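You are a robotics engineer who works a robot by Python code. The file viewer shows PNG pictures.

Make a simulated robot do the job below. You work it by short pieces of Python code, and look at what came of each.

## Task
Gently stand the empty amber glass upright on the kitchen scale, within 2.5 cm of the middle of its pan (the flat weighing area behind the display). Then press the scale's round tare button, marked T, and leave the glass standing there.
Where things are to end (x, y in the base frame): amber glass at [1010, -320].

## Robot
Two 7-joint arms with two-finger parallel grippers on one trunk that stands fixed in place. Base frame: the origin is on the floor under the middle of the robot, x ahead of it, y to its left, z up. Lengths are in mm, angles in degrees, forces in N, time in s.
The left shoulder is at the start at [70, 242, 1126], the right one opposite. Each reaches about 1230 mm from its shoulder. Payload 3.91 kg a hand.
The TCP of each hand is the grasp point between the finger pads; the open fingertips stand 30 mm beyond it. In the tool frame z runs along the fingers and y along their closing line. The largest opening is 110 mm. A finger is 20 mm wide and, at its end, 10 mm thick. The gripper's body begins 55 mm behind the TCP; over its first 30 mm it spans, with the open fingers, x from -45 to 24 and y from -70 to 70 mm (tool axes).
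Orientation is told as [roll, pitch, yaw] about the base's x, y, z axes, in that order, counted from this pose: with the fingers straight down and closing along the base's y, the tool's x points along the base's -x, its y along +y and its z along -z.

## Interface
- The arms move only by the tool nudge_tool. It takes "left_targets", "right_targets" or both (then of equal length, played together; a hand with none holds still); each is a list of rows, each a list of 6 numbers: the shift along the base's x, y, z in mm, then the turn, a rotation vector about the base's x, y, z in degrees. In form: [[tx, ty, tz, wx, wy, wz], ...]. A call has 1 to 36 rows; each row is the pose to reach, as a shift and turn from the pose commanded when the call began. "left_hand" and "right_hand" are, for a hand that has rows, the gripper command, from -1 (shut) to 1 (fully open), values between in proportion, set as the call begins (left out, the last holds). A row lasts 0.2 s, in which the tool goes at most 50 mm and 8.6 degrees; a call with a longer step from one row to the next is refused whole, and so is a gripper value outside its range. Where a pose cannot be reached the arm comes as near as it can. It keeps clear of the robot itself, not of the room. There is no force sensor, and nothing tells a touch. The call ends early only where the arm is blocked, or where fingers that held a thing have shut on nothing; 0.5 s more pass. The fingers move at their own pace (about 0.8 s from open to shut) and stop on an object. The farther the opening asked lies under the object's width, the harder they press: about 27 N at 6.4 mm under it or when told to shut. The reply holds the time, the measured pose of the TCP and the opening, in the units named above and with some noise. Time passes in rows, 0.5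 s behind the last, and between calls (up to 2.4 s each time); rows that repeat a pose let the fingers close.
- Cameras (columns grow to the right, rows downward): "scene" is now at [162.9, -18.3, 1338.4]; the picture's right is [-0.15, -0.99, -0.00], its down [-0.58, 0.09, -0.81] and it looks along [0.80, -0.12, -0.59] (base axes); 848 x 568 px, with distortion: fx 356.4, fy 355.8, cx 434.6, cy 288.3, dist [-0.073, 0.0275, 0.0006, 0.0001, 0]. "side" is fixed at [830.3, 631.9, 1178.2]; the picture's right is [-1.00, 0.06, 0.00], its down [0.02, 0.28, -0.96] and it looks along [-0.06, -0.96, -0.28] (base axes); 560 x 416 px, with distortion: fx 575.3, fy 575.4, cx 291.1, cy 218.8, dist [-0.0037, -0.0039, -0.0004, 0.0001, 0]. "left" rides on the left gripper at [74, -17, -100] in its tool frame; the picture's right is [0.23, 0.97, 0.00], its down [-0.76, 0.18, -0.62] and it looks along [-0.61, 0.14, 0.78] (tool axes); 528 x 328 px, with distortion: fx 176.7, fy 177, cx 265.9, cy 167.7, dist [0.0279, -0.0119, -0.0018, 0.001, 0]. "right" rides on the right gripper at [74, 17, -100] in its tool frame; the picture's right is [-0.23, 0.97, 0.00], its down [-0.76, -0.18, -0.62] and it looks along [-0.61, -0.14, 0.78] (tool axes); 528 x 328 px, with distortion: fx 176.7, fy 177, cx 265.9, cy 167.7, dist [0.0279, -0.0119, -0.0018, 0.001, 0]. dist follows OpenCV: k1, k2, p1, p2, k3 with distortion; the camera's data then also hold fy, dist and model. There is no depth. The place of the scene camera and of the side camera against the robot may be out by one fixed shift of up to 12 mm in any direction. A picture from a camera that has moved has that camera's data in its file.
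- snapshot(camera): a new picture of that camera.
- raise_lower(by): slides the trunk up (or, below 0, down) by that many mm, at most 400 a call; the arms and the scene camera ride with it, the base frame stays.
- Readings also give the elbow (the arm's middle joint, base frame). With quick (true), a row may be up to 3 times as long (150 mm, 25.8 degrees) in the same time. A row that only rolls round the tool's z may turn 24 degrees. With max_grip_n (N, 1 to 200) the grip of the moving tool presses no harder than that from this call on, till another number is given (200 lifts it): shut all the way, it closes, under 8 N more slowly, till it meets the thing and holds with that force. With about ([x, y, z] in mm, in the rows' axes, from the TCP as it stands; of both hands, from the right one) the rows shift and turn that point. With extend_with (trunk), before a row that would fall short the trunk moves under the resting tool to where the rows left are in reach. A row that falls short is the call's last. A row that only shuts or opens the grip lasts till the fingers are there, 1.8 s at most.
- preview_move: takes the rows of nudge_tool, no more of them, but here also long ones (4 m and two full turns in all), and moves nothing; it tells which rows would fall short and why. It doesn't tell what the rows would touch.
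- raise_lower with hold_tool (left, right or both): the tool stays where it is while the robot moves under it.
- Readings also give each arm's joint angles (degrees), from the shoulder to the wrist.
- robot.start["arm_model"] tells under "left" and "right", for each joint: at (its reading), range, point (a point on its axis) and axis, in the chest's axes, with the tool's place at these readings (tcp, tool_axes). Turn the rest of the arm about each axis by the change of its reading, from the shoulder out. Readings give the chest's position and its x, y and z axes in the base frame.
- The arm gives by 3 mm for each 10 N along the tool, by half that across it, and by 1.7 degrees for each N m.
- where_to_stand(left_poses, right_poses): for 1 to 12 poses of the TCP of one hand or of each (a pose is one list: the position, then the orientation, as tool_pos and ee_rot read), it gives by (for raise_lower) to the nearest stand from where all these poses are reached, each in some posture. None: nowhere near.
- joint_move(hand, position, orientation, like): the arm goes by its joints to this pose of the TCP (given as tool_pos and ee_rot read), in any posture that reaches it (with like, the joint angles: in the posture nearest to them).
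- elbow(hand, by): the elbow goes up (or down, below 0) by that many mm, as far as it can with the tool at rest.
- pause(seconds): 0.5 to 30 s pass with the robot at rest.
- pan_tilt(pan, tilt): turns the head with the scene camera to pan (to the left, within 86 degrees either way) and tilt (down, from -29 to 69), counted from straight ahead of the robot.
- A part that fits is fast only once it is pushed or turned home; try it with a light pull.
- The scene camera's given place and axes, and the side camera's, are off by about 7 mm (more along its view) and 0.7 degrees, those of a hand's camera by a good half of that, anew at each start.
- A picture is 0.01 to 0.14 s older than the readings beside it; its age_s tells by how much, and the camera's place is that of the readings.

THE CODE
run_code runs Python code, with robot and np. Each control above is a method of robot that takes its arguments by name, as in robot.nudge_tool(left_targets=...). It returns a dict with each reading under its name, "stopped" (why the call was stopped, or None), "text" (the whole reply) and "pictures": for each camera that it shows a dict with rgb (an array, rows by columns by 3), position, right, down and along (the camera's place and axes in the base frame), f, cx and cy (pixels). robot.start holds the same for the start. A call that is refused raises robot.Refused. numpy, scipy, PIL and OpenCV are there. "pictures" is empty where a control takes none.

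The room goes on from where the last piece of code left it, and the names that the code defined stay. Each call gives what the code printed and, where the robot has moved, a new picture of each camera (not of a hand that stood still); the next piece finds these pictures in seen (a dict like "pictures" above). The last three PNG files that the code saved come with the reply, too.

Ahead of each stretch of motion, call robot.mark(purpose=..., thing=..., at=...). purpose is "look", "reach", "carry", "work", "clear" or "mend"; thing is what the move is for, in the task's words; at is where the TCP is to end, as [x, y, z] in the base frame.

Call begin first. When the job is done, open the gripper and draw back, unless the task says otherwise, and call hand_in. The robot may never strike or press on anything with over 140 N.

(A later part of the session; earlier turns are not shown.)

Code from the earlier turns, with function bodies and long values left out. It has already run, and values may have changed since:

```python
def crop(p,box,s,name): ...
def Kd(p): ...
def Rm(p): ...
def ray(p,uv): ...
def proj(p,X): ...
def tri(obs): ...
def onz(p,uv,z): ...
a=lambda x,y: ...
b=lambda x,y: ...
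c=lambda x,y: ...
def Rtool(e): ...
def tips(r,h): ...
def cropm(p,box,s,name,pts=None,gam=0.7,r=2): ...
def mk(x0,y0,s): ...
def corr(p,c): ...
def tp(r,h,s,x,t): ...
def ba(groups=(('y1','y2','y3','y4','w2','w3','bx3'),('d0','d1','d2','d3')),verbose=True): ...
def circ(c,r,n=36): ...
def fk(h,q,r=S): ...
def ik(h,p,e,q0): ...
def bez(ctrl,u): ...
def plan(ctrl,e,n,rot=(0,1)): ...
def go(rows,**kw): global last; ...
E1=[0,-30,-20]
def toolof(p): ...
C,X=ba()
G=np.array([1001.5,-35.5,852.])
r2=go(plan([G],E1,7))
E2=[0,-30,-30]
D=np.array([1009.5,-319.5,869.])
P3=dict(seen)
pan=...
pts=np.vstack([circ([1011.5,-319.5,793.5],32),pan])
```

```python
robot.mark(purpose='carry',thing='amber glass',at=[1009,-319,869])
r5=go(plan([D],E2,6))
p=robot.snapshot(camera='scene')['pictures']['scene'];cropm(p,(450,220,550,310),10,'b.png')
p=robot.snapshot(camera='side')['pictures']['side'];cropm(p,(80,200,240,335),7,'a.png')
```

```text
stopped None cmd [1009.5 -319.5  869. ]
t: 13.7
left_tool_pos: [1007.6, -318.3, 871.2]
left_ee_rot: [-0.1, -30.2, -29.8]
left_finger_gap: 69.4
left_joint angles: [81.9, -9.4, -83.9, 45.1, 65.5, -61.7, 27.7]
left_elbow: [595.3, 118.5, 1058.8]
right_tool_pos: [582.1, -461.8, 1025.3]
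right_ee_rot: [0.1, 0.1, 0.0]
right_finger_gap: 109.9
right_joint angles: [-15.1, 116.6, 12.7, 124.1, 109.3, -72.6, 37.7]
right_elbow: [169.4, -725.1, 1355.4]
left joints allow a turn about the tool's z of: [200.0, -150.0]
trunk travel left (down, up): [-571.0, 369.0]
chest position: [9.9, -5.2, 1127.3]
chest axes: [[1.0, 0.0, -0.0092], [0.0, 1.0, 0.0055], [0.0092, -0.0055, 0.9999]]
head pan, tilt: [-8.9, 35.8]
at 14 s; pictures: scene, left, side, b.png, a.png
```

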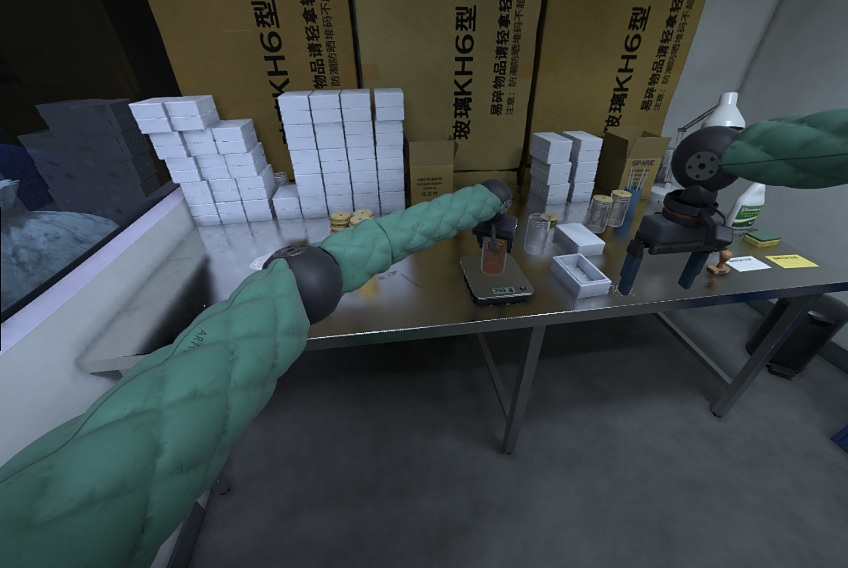

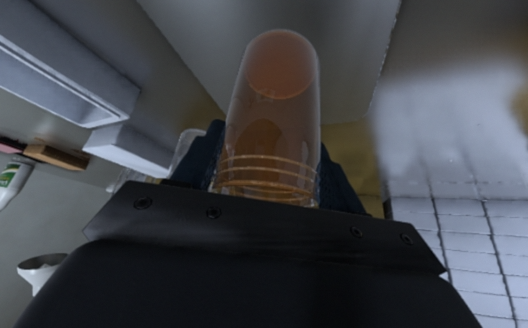

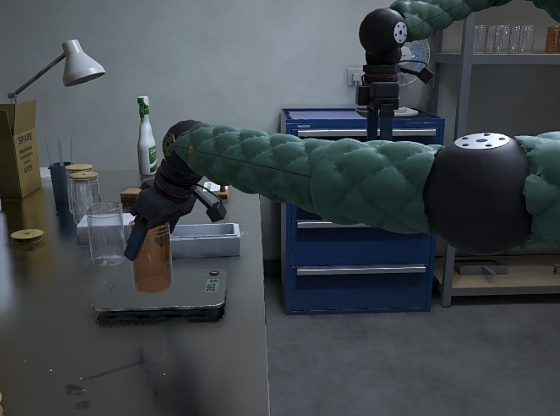

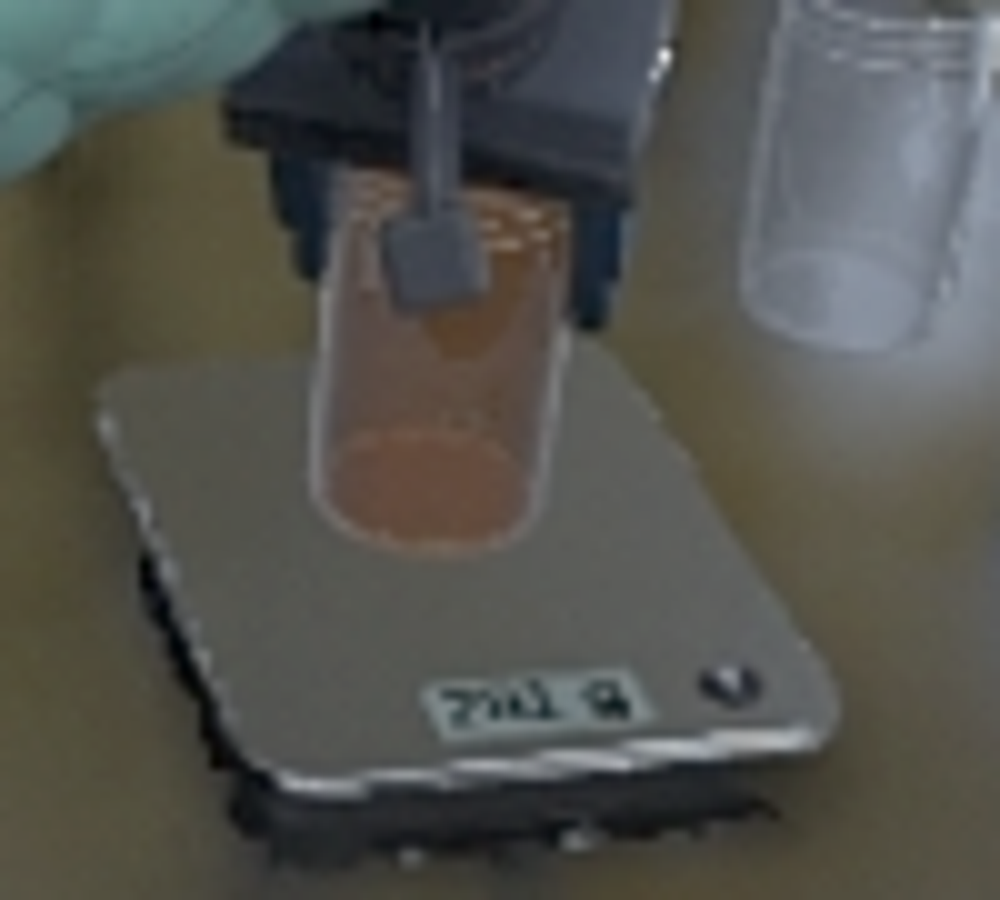

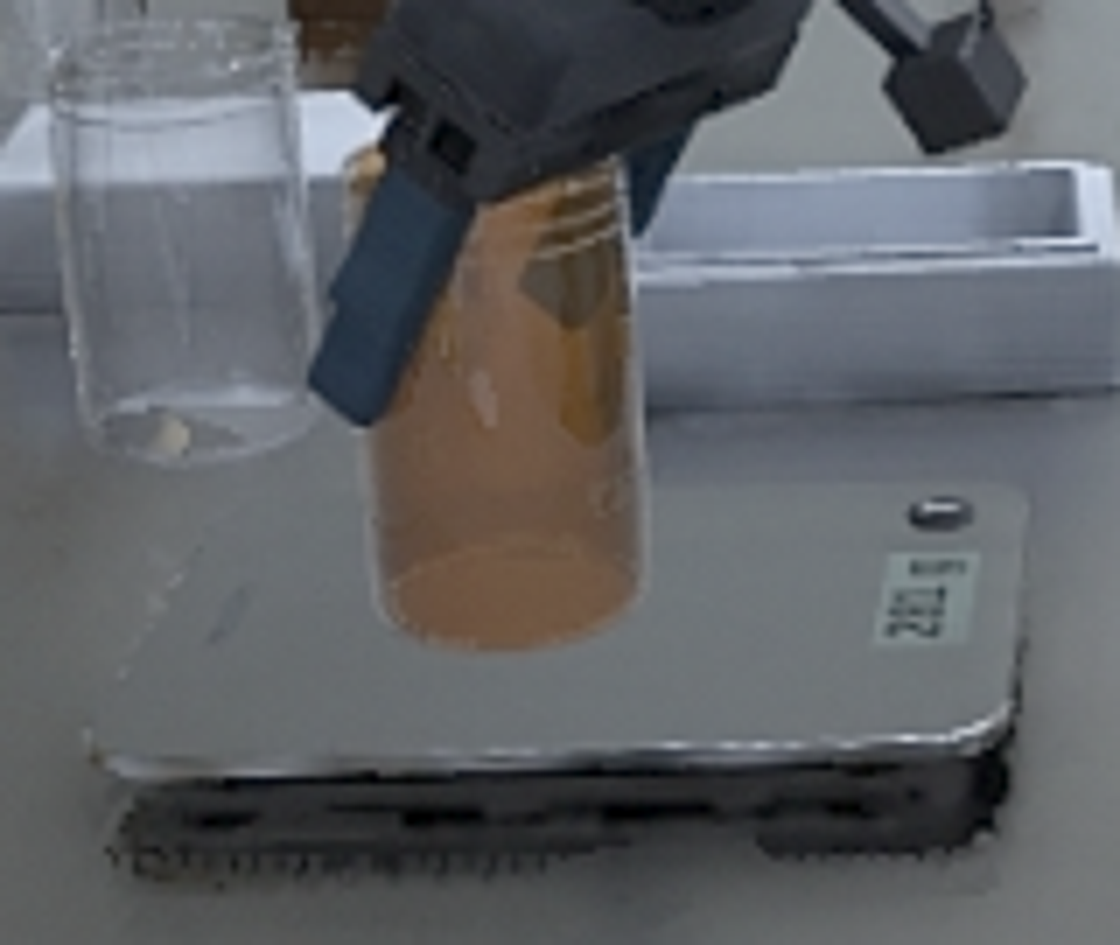

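```python
back=D+np.array([-.866*88,.5*88,22])
robot.mark(purpose='clear',thing='amber glass',at=[float(v) for v in back])
r6=go([[0,0,0,0,0,0]],left_hand=1)
assert r6['left_finger_gap']>100
r7=go(plan([back],E2,6))
assert r7['stopped'] is None
P4={k:robot.snapshot(camera=k)['pictures'][k] for k in('left','side','scene')}
robot.mark(purpose='reach',thing='tare button',at=[897,-371,830])
r8=go(plan([[900,-360,885],[897,-371.5,832]],E2,9),left_hand=-1)
```

```text
stopped None cmd [1009.5 -319.5  869. ]
t: 14.6
left_tool_pos: [1008.9, -318.4, 868.3]
left_ee_rot: [0.0, -30.1, -29.9]
left_finger_gap: 109.6
left_joint angles: [81.8, -9.5, -84.0, 44.8, 65.5, -61.6, 27.5]
left_elbow: [592.3, 120.1, 1056.9]
right_tool_pos: [582.1, -461.6, 1025.1]
right_ee_rot: [0.1, 0.1, 0.0]
right_finger_gap: 109.9
right_joint angles: [-15.1, 116.6, 12.7, 124.1, 109.3, -72.6, 37.7]
right_elbow: [169.4, -725.1, 1355.4]
left joints allow a turn about the tool's z of: [200.0, -150.0]
trunk travel left (down, up): [-571.0, 369.0]
chest position: [9.9, -5.2, 1127.2]
chest axes: [[1.0, 0.0001, -0.0092], [0.0, 1.0, 0.0055], [0.0092, -0.0055, 0.9999]]
head pan, tilt: [-8.9, 35.8]
stopped None cmd [ 933.3 -275.5  891. ]
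t: 16.1
left_tool_pos: [931.1, -272.4, 891.5]
left_ee_rot: [0.0, -30.2, -29.8]
left_finger_gap: 109.6
left_joint angles: [82.4, 1.9, -85.3, 68.9, 62.0, -67.1, 40.5]
left_elbow: [607.1, 225.5, 1060.0]
right_tool_pos: [582.3, -461.6, 1024.8]
right_ee_rot: [0.1, 0.1, 0.0]
right_finger_gap: 109.9
right_joint angles: [-15.1, 116.6, 12.7, 124.0, 109.3, -72.6, 37.6]
right_elbow: [170.4, -721.5, 1358.6]
left joints allow a turn about the tool's z of: [210.0, -160.0]
trunk travel left (down, up): [-571.0, 369.0]
chest position: [10.6, -5.8, 1124.0]
chest axes: [[1.0, 0.0001, -0.0091], [0.0, 1.0, 0.0048], [0.0091, -0.0048, 0.9999]]
head pan, tilt: [-8.9, 35.8]
stopped None cmd [ 897.  -371.5  832. ]
t: 18.4
left_tool_pos: [895.6, -370.3, 832.0]
left_ee_rot: [-0.1, -29.9, -29.8]
left_finger_gap: 59.3
left_joint angles: [79.5, -7.5, -87.9, 61.6, 58.6, -65.0, 44.1]
left_elbow: [595.6, 133.9, 1029.8]
right_tool_pos: [582.0, -461.7, 1024.8]
right_ee_rot: [0.1, 0.1, 0.0]
right_finger_gap: 109.9
right_joint angles: [-15.1, 116.7, 12.8, 124.1, 109.4, -72.6, 37.7]
right_elbow: [170.4, -721.5, 1358.6]
left joints allow a turn about the tool's z of: [220.0, -150.0]
trunk travel left (down, up): [-571.0, 369.0]
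chest position: [9.9, -7.2, 1125.2]
chest axes: [[1.0, 0.0, -0.0089], [0.0001, 1.0, 0.0056], [0.0089, -0.0056, 0.9999]]
head pan, tilt: [-8.9, 35.8]
at 19 s; pictures: scene, left, side
```

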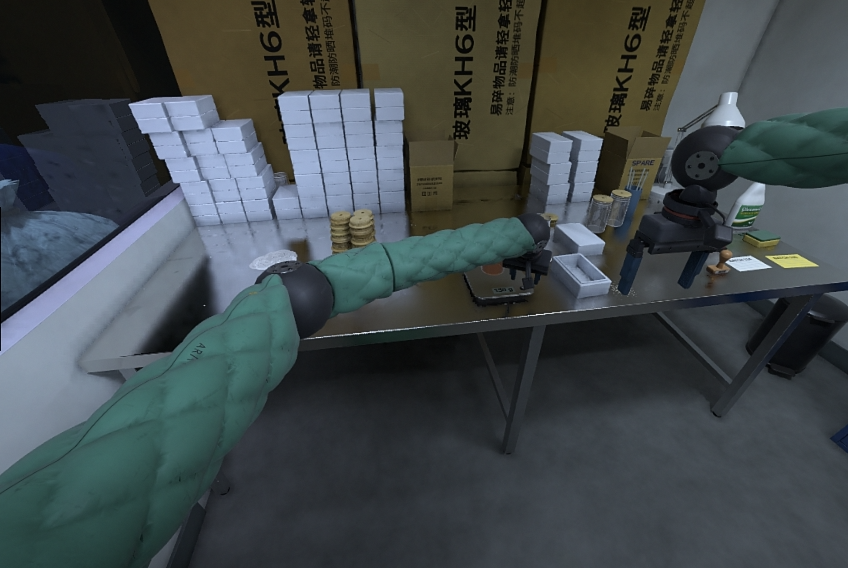

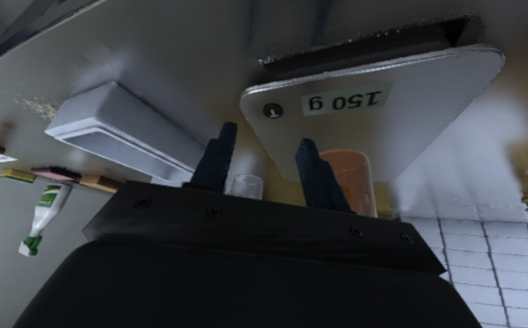

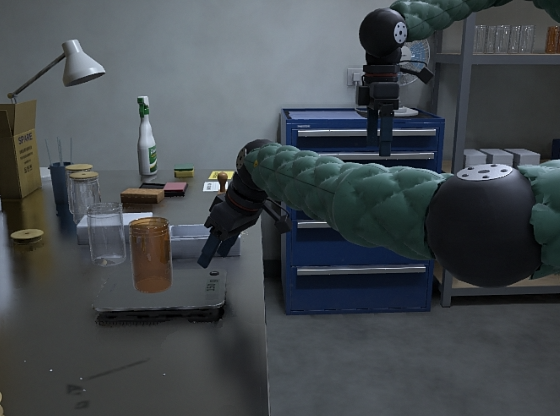

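```python
P5=dict(seen)
print(toolof(P5['left']))
pts=circ([902.4,-374.1,781],8,16)
cropm(corr(P5['left'],C['left']),(210,60,410,190),7,'a.png',pts)
cropm(corr(P5['side'],C['side']),(170,220,250,310),12,'b.png',pts)
cropm(corr(P5['scene'],C['scene']),(470,245,560,310),12,'c.png',pts)
```

```text
(array([ 893.94091939, -371.89990181,  832.23242121]), array([  0.21110811, -30.16655468, -29.93146089]))
at 19 s; pictures: a.png, b.png, c.png
```

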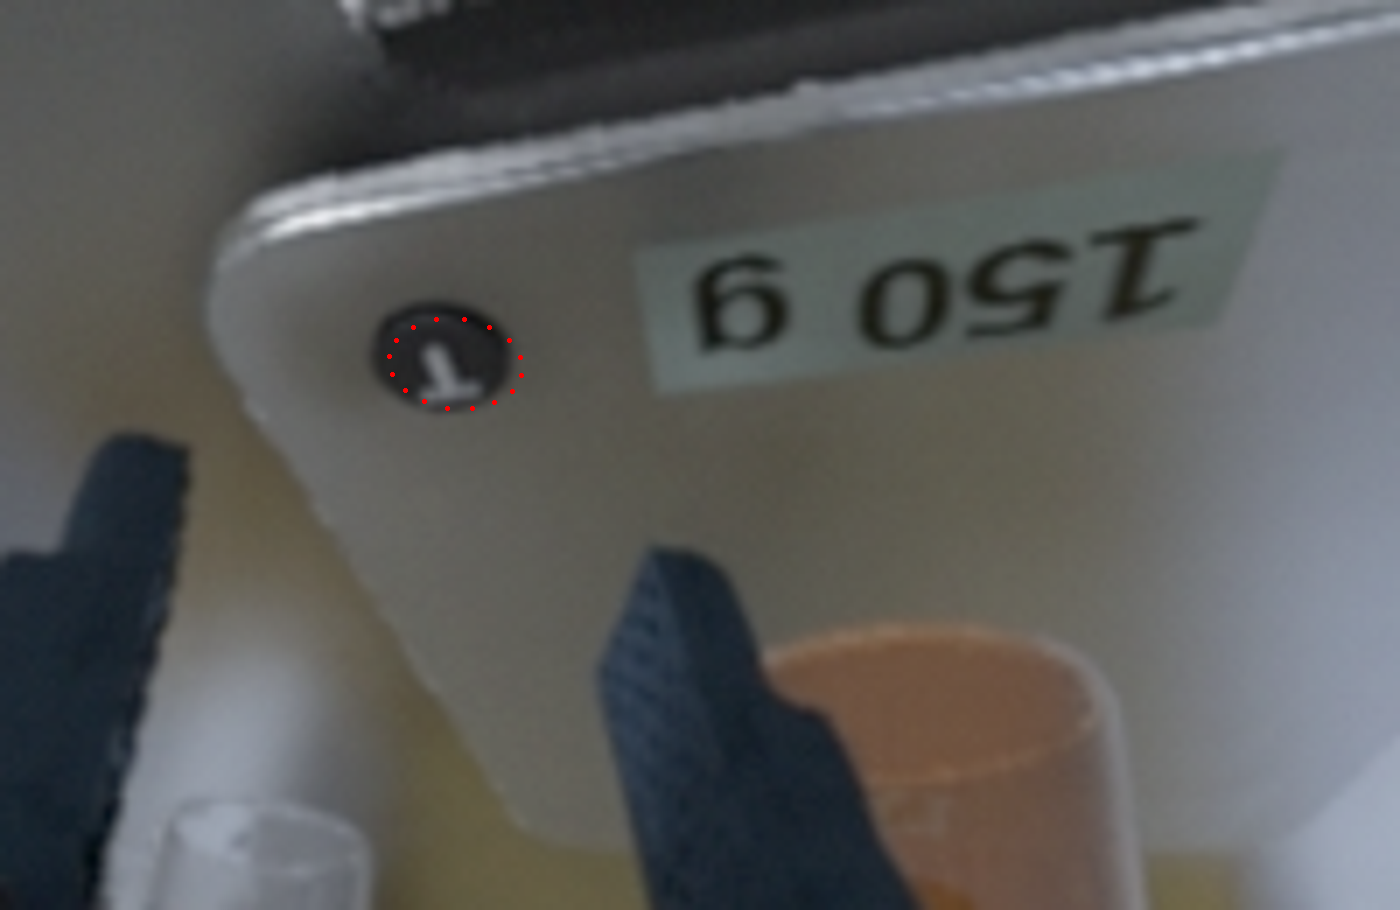

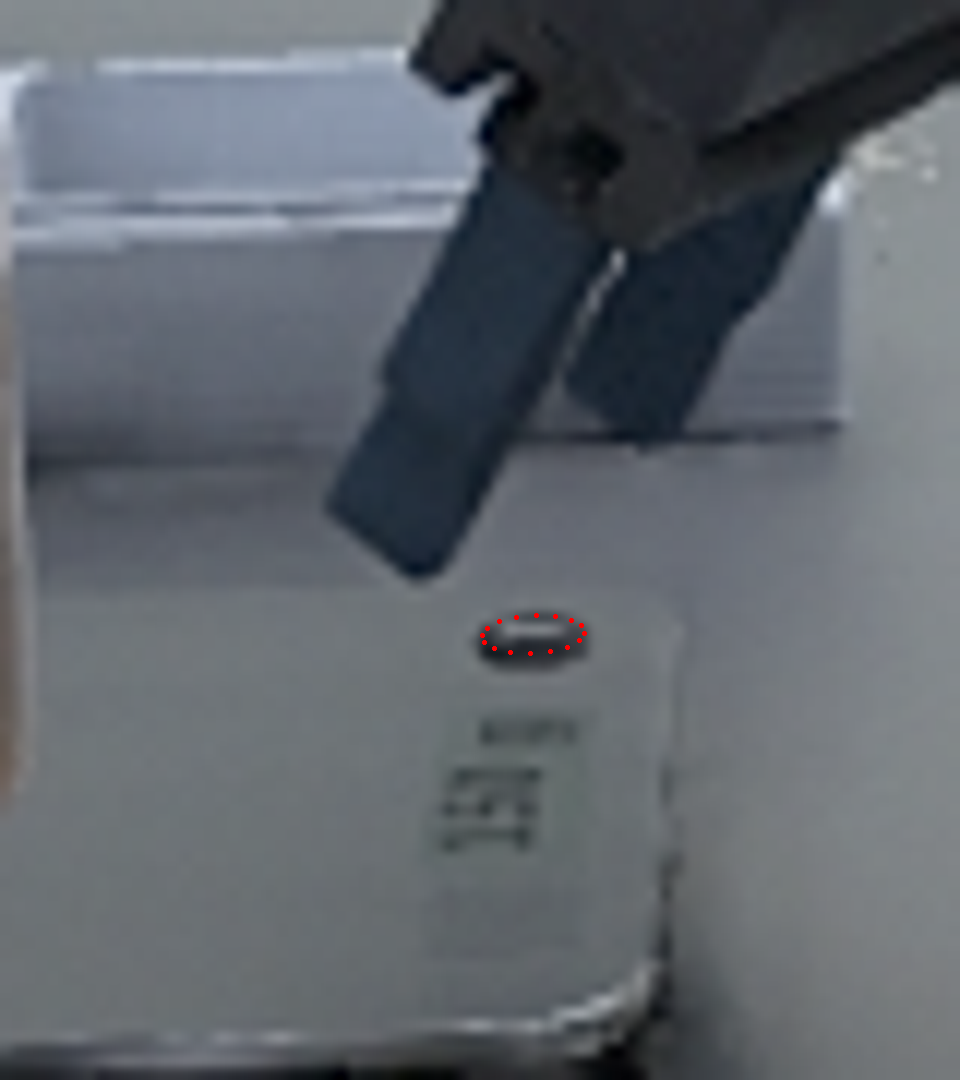

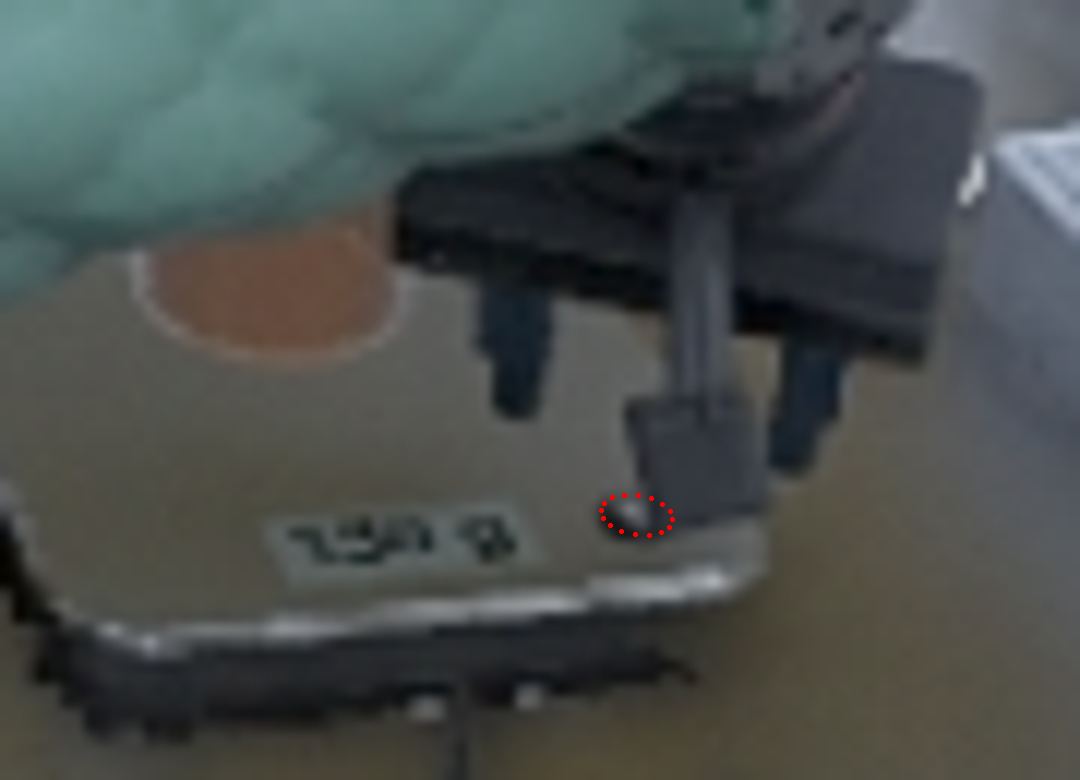

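```python
robot.mark(purpose='reach',thing='tare button',at=[897,-371,819])
r9=go(plan([[898.5,-371.7,819]],E2,4),left_hand=-1,max_grip_n=200)
p=robot.snapshot(camera='left')['pictures']['left'];cropm(p,(210,60,410,190),6,'a.png')
if r9['left_finger_gap']<3:
    robot.mark(purpose='work',thing='tare button',at=[897,-371,809])
    r10=go(plan([[898.5,-371.7,809]],E2,5))
    p=robot.snapshot(camera='left')['pictures']['left'];cropm(p,(210,60,410,190),6,'b.png')
    p=robot.snapshot(camera='side')['pictures']['side'];cropm(p,(170,220,250,310),10,'c.png')
```

```text
stopped None cmd [ 898.5 -371.7  819. ]
t: 21.1
left_tool_pos: [895.8, -370.4, 820.2]
left_ee_rot: [0.0, -30.3, -29.9]
left_finger_gap: 0.0
left_joint angles: [78.6, -7.6, -88.1, 61.2, 57.5, -64.2, 44.2]
left_elbow: [589.0, 131.8, 1019.5]
right_tool_pos: [582.1, -461.6, 1024.9]
right_ee_rot: [0.1, 0.1, 0.0]
right_finger_gap: 109.9
right_joint angles: [-15.1, 116.7, 12.8, 124.1, 109.4, -72.6, 37.7]
right_elbow: [170.4, -721.5, 1358.6]
left joints allow a turn about the tool's z of: [220.0, -150.0]
trunk travel left (down, up): [-571.0, 369.0]
chest position: [9.8, -7.1, 1125.2]
chest axes: [[1.0, 0.0001, -0.0089], [0.0, 1.0, 0.0056], [0.0089, -0.0056, 0.9999]]
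head pan, tilt: [-8.9, 35.8]
stopped None cmd [ 898.5 -371.7  809. ]
t: 22.3
left_tool_pos: [897.2, -371.0, 809.3]
left_ee_rot: [0.0, -30.3, -29.9]
left_finger_gap: 0.0
left_joint angles: [78.0, -7.7, -88.2, 60.7, 57.0, -63.6, 44.1]
left_elbow: [590.0, 131.3, 1015.3]
right_tool_pos: [581.9, -461.6, 1025.0]
right_ee_rot: [0.1, 0.1, 0.0]
right_finger_gap: 109.9
right_joint angles: [-15.2, 116.7, 12.8, 124.1, 109.4, -72.6, 37.7]
right_elbow: [170.4, -721.5, 1358.6]
left joints allow a turn about the tool's z of: [220.0, -150.0]
trunk travel left (down, up): [-571.0, 369.0]
chest position: [9.6, -7.0, 1125.2]
chest axes: [[1.0, 0.0, -0.0087], [0.0, 1.0, 0.0055], [0.0087, -0.0055, 0.9999]]
head pan, tilt: [-8.9, 35.8]
at 22 s; pictures: scene, left, side, a.png, b.png, c.png
```

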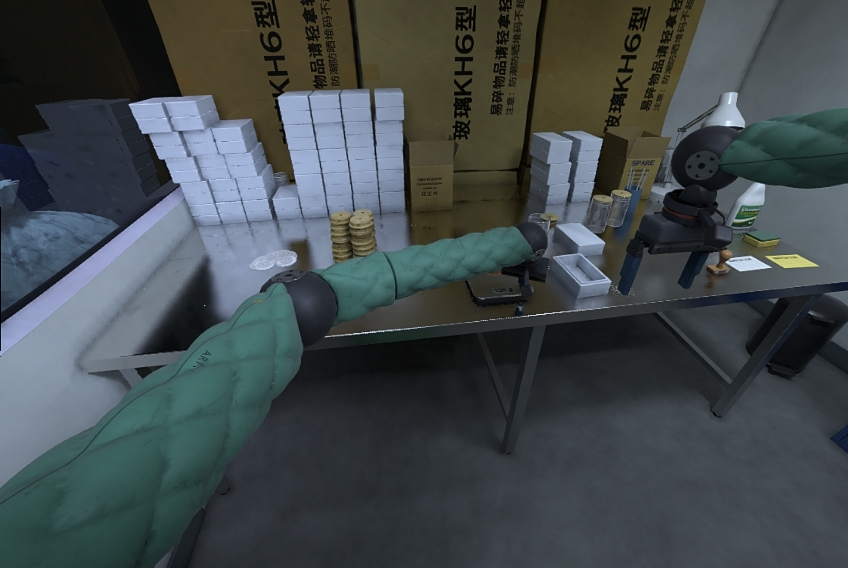

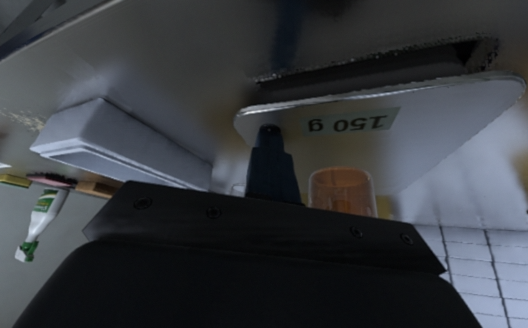

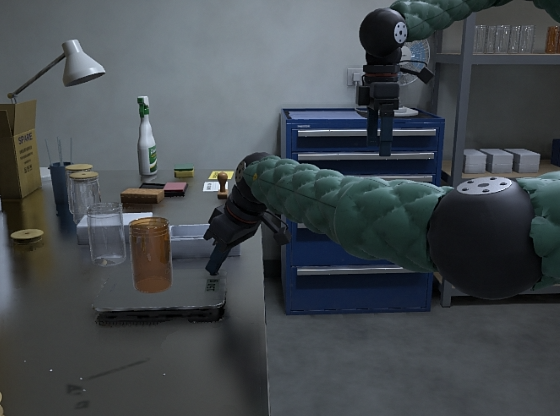

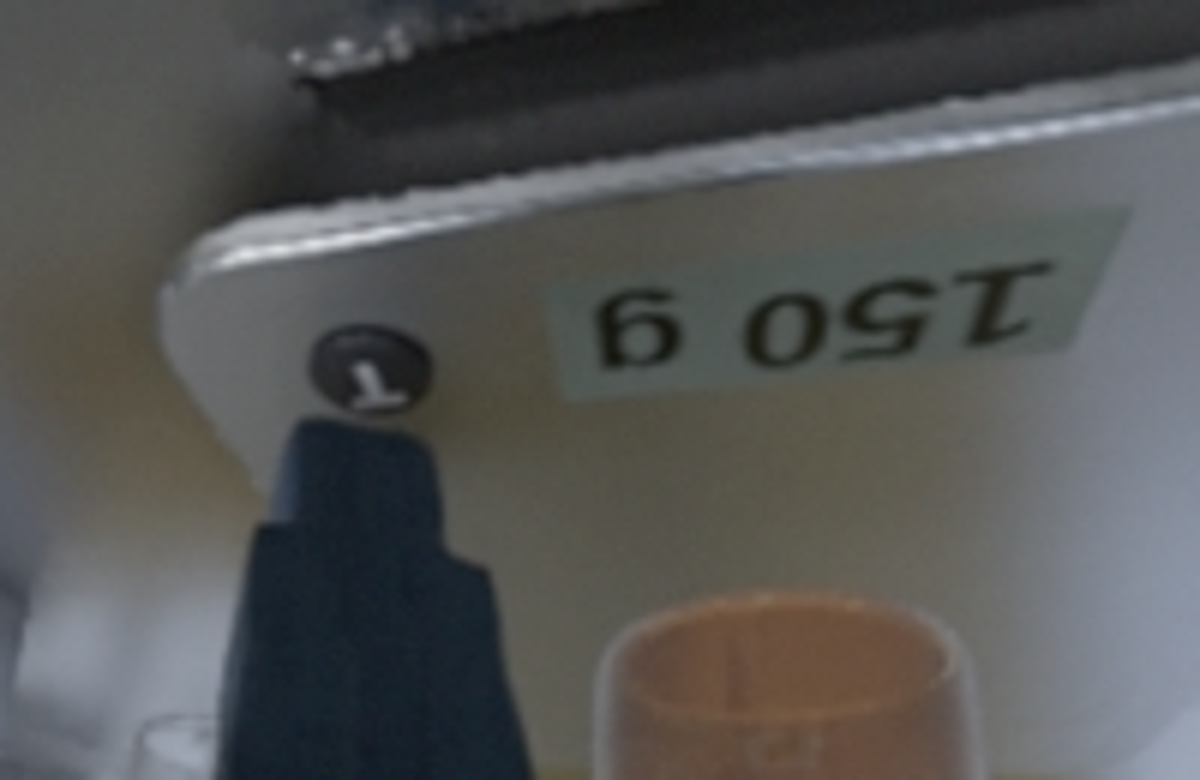

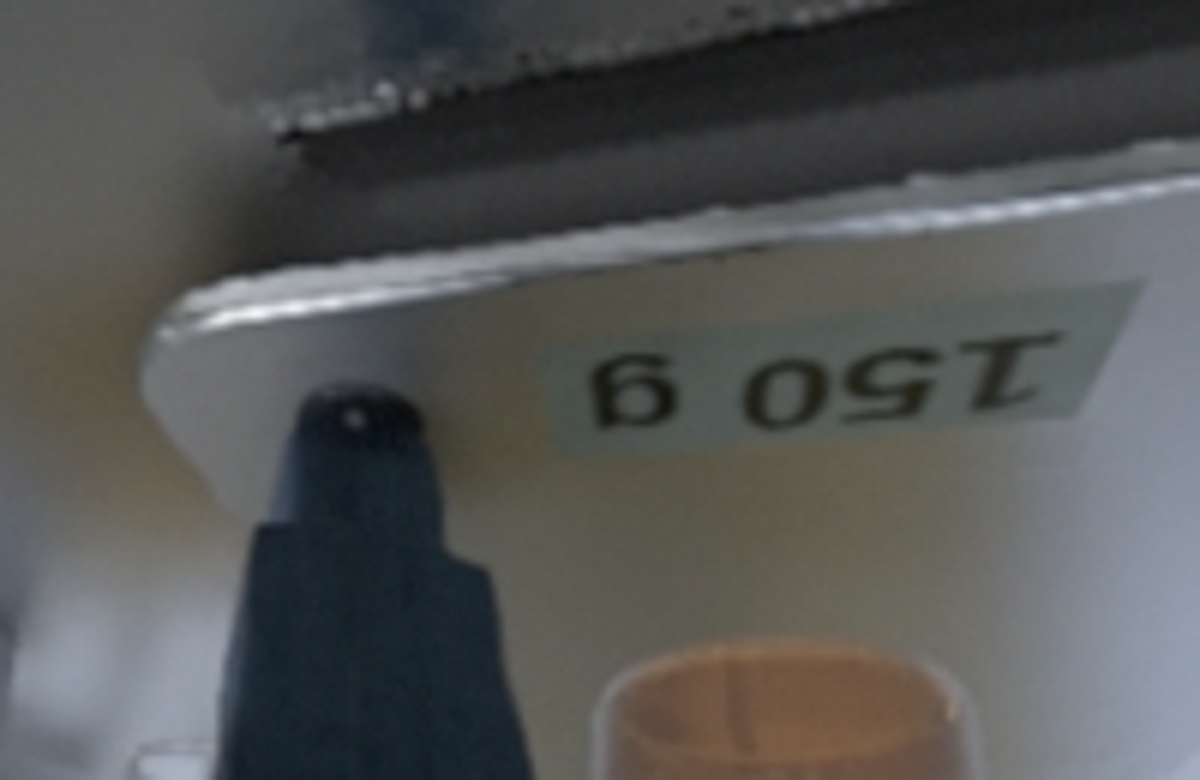

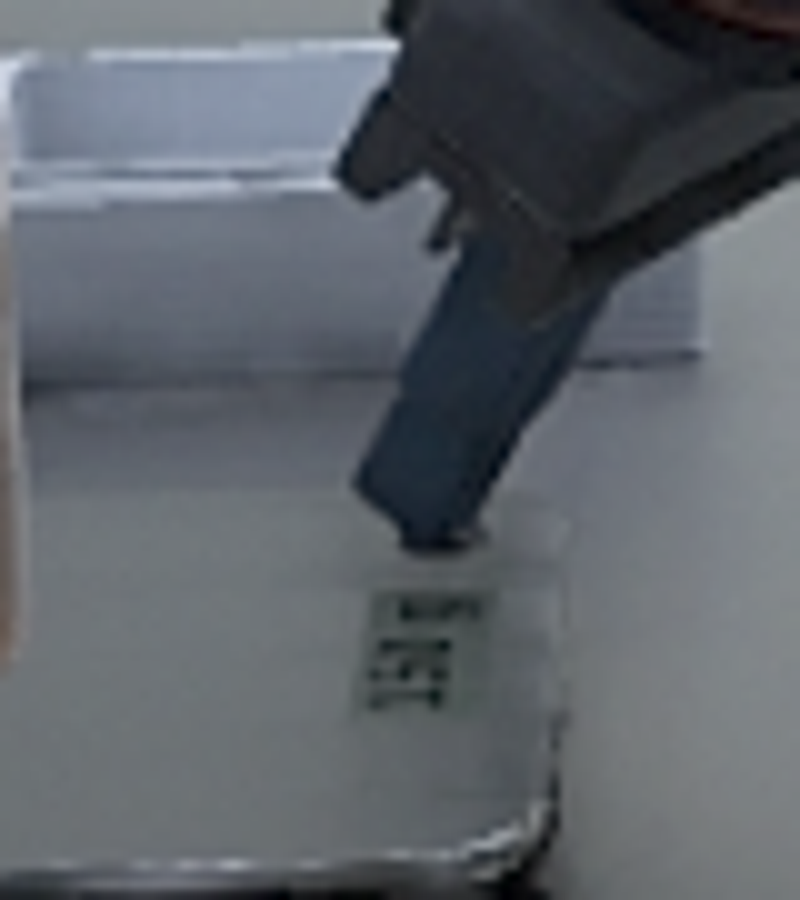

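```python
robot.mark(purpose='work',thing='tare button',at=[897,-371,806.5])
r11=go(plan([[898,-371.5,806.5]],E2,2))
p=robot.snapshot(camera='left')['pictures']['left'];cropm(p,(210,60,410,190),6,'b.png')
p=robot.snapshot(camera='side')['pictures']['side'];cropm(p,(170,220,250,310),10,'c.png')
```

```text
stopped None cmd [ 898.  -371.5  806.5]
t: 23.0
left_tool_pos: [895.9, -369.4, 809.7]
left_ee_rot: [0.0, -30.4, -29.9]
left_finger_gap: 0.0
left_joint angles: [77.9, -7.6, -88.3, 60.9, 56.8, -63.6, 44.2]
left_elbow: [589.9, 135.3, 1017.3]
right_tool_pos: [581.9, -461.6, 1025.0]
right_ee_rot: [0.1, 0.1, 0.0]
right_finger_gap: 109.9
right_joint angles: [-15.2, 116.7, 12.8, 124.0, 109.4, -72.6, 37.6]
right_elbow: [171.5, -722.7, 1358.9]
left joints allow a turn about the tool's z of: [220.0, -150.0]
trunk travel left (down, up): [-571.0, 369.0]
chest position: [9.4, -6.9, 1125.3]
chest axes: [[1.0, 0.0, -0.0085], [0.0, 1.0, 0.0054], [0.0085, -0.0054, 0.9999]]
head pan, tilt: [-8.9, 35.8]
at 23 s; pictures: scene, side, b.png, c.png
```

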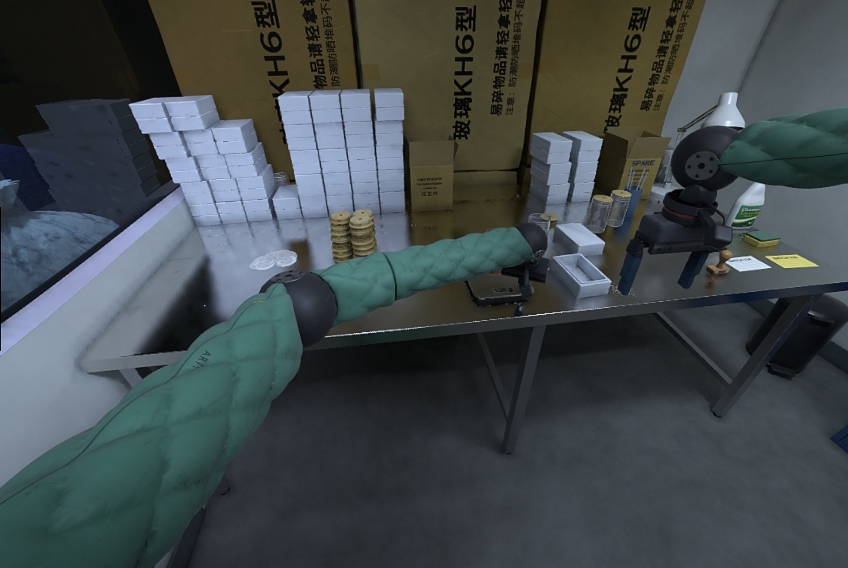

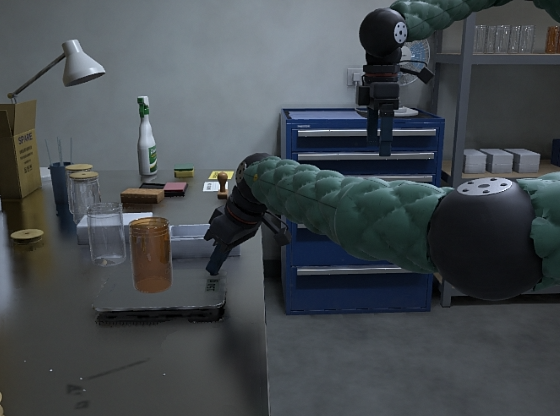

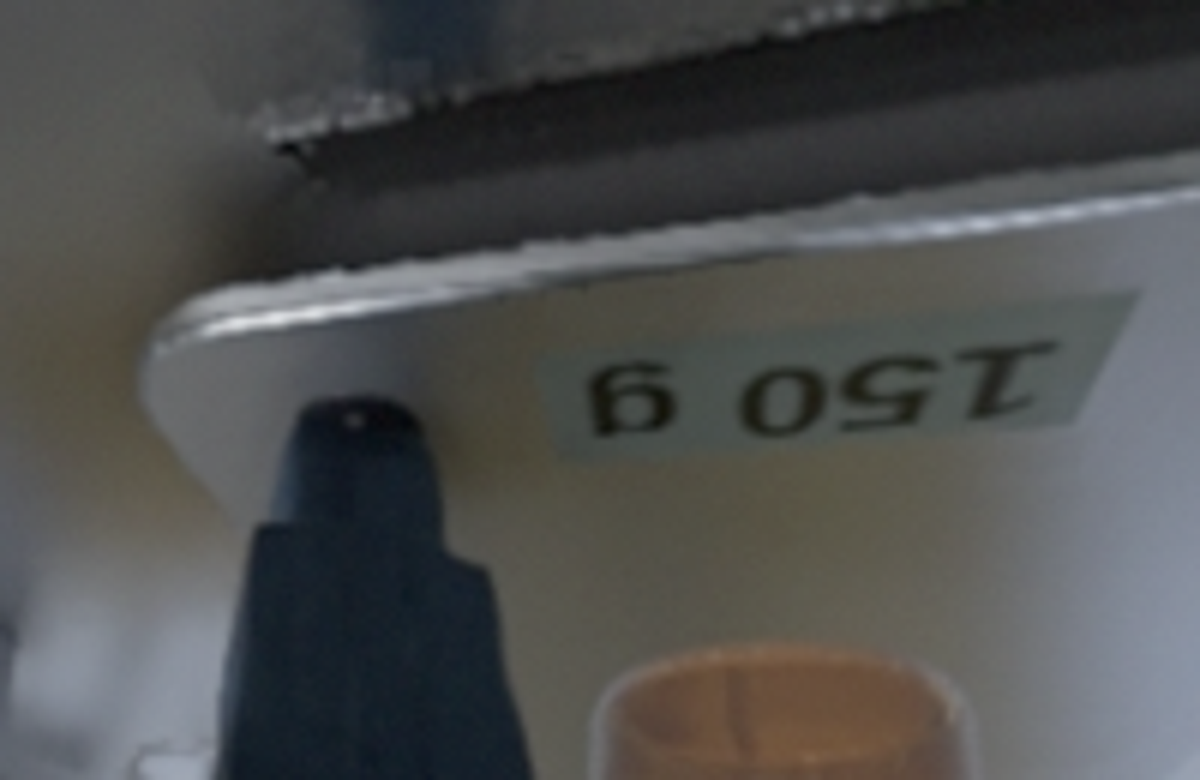

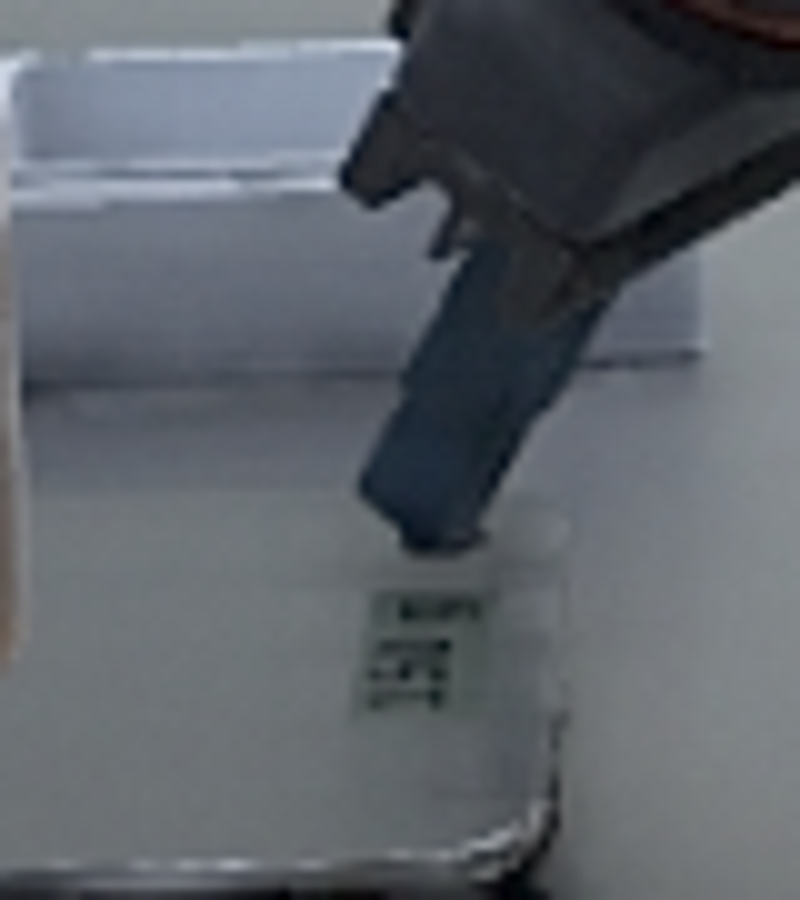

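```python
robot.mark(purpose='clear',thing='tare button',at=[892,-368,838])
r12=go(plan([[898,-371.5,825],[893,-368.5,838]],E2,4))
p=robot.snapshot(camera='left')['pictures']['left'];cropm(p,(210,60,410,190),6,'b.png')
```

```text
stopped None cmd [ 893.  -368.5  838. ]
t: 24.1
left_tool_pos: [891.9, -366.9, 838.4]
left_ee_rot: [0.0, -30.3, -29.9]
left_finger_gap: 0.0
left_joint angles: [79.9, -6.8, -88.0, 63.2, 58.3, -65.3, 45.1]
left_elbow: [595.6, 143.6, 1035.3]
right_tool_pos: [582.1, -461.7, 1024.9]
right_ee_rot: [0.1, 0.1, 0.0]
right_finger_gap: 109.9
right_joint angles: [-15.1, 116.7, 12.8, 124.0, 109.4, -72.6, 37.6]
right_elbow: [173.2, -720.7, 1358.4]
left joints allow a turn about the tool's z of: [220.0, -150.0]
trunk travel left (down, up): [-571.0, 369.0]
chest position: [9.8, -7.0, 1124.7]
chest axes: [[1.0, 0.0, -0.0089], [0.0, 1.0, 0.0055], [0.0089, -0.0055, 0.9999]]
head pan, tilt: [-8.9, 35.8]
at 24 s; pictures: scene, left, side, b.png
```

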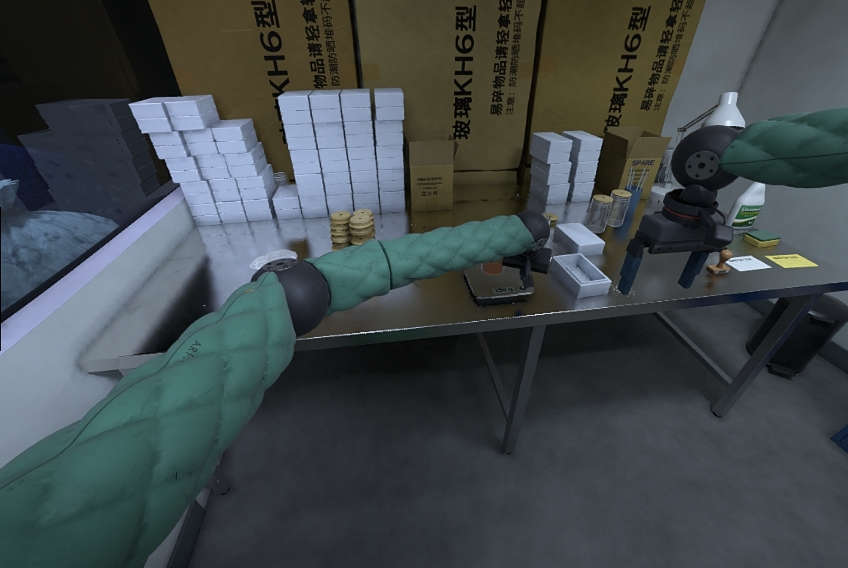

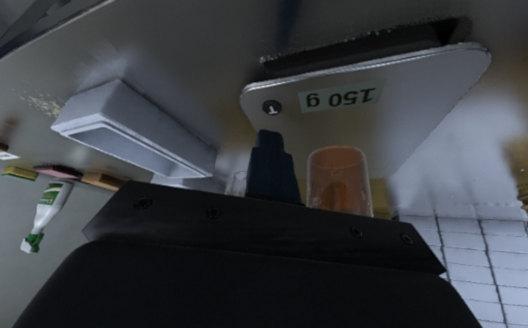

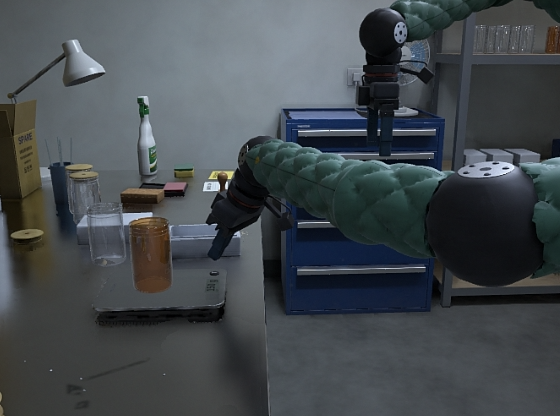

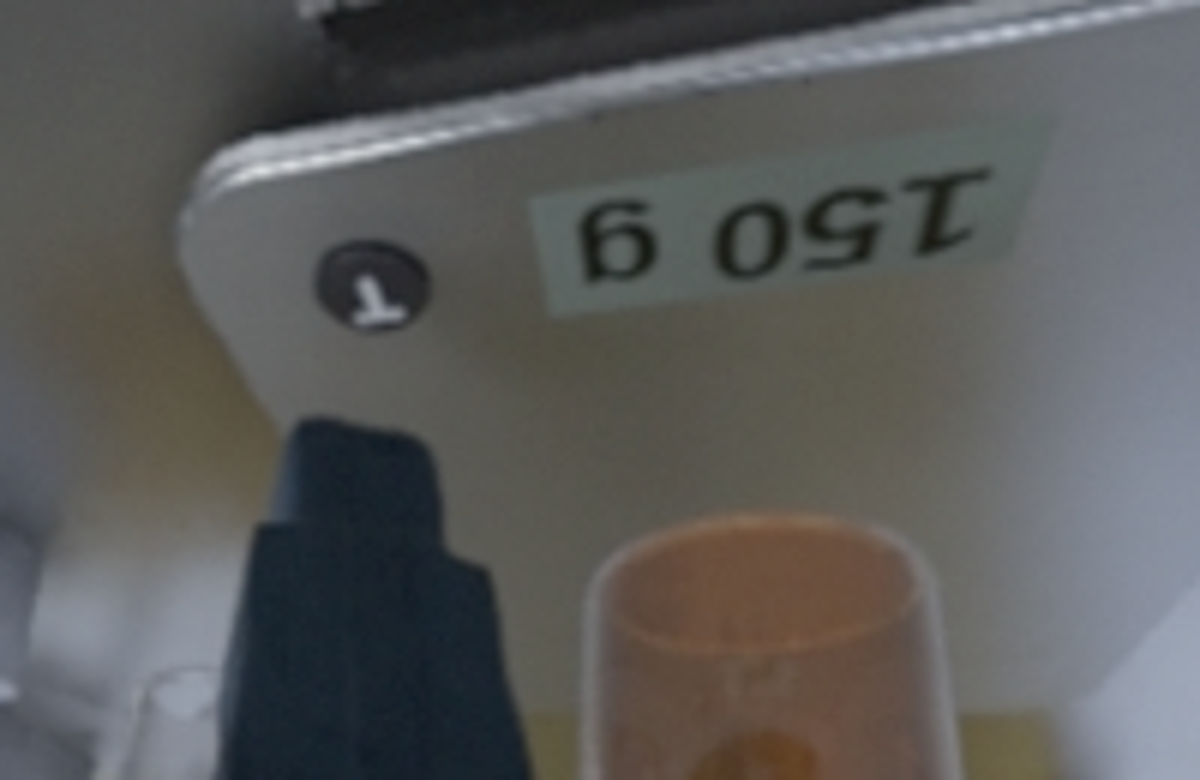

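```python
r=robot.pause(seconds=1.5)
p=robot.snapshot(camera='left')['pictures']['left'];cropm(p,(210,60,410,190),6,'b.png')
```

```text
at 26 s; pictures: scene, side, b.png
```

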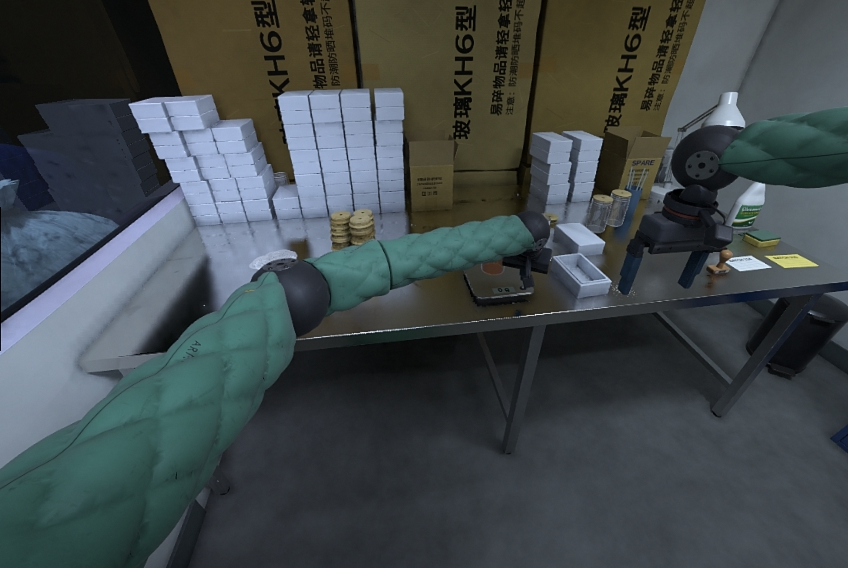

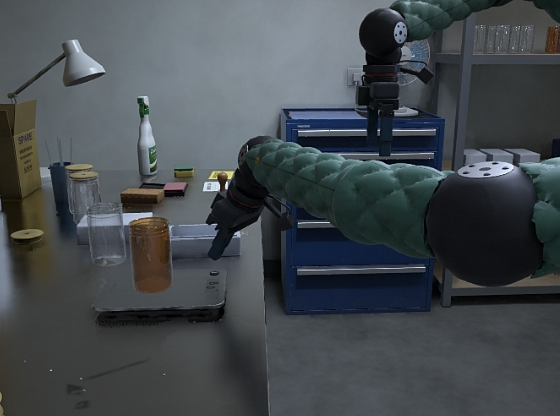

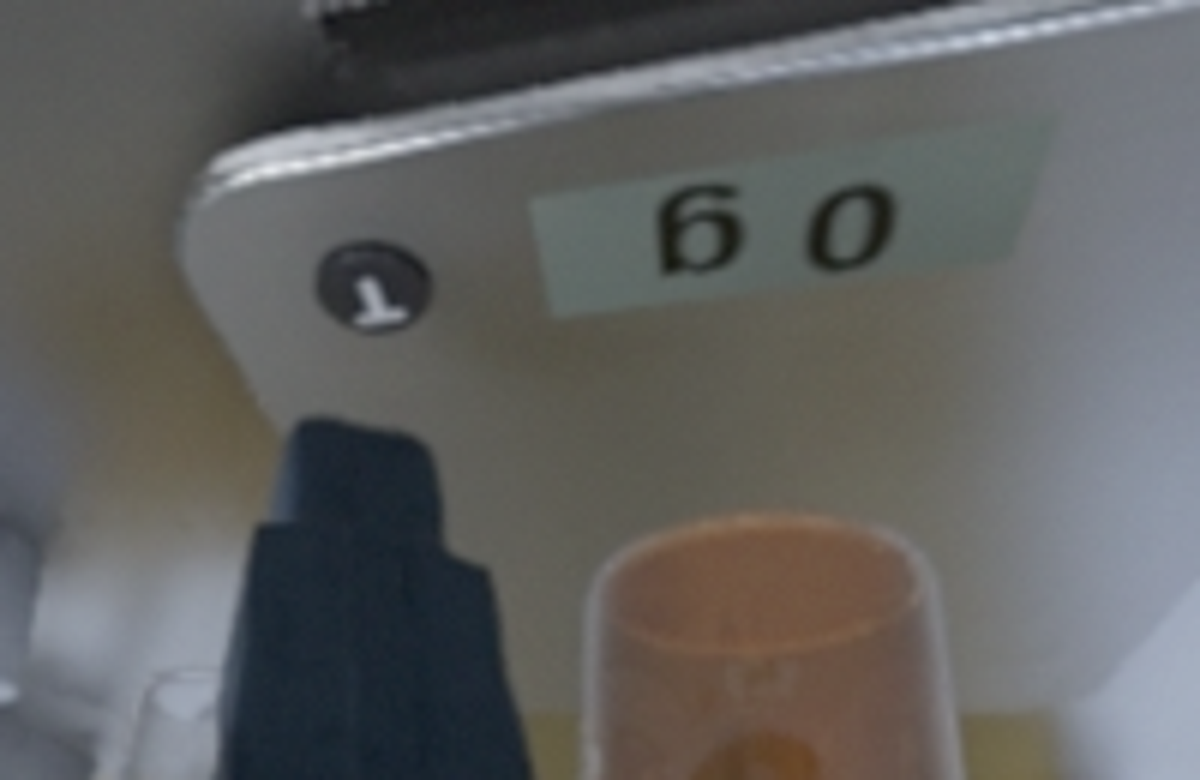

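```python
robot.mark(purpose='clear',thing='kitchen scale',at=[795,-295,950])
r13=go(plan([[795,-295,950]],E2,8),left_hand=1)
Q={k:corr(robot.snapshot(camera=k)['pictures'][k],C[k]) for k in('left','side','scene')}
pts=np.vstack([circ([1008,-319,781],32),circ([1008,-319,896],33.5),pan])
cropm(Q['side'],(80,200,240,335),6,'a.png',pts)
cropm(Q['scene'],(450,220,550,310),9,'b.png',pts)
cropm(Q['left'],(200,70,420,220),5,'c.png',pts)
```

```text
stopped None cmd [ 795. -295.  950.]
t: 27.6
left_tool_pos: [792.5, -294.1, 949.5]
left_ee_rot: [0.0, -30.0, -29.8]
left_finger_gap: 109.9
left_joint angles: [85.3, 4.7, -84.7, 88.9, 60.3, -76.8, 55.8]
left_elbow: [609.7, 250.0, 1085.0]
right_tool_pos: [582.3, -461.6, 1024.8]
right_ee_rot: [0.1, 0.1, 0.0]
right_finger_gap: 109.9
right_joint angles: [-15.1, 116.6, 12.8, 124.0, 109.4, -72.6, 37.5]
right_elbow: [171.9, -719.5, 1356.6]
left joints allow a turn about the tool's z of: [230.0, -150.0]
trunk travel left (down, up): [-571.0, 369.0]
chest position: [10.9, -5.2, 1124.5]
chest axes: [[1.0, 0.0001, -0.0087], [0.0, 1.0, 0.0047], [0.0087, -0.0047, 1.0]]
head pan, tilt: [-8.9, 35.8]
at 28 s; pictures: scene, left, side, a.png, b.png, c.png
```

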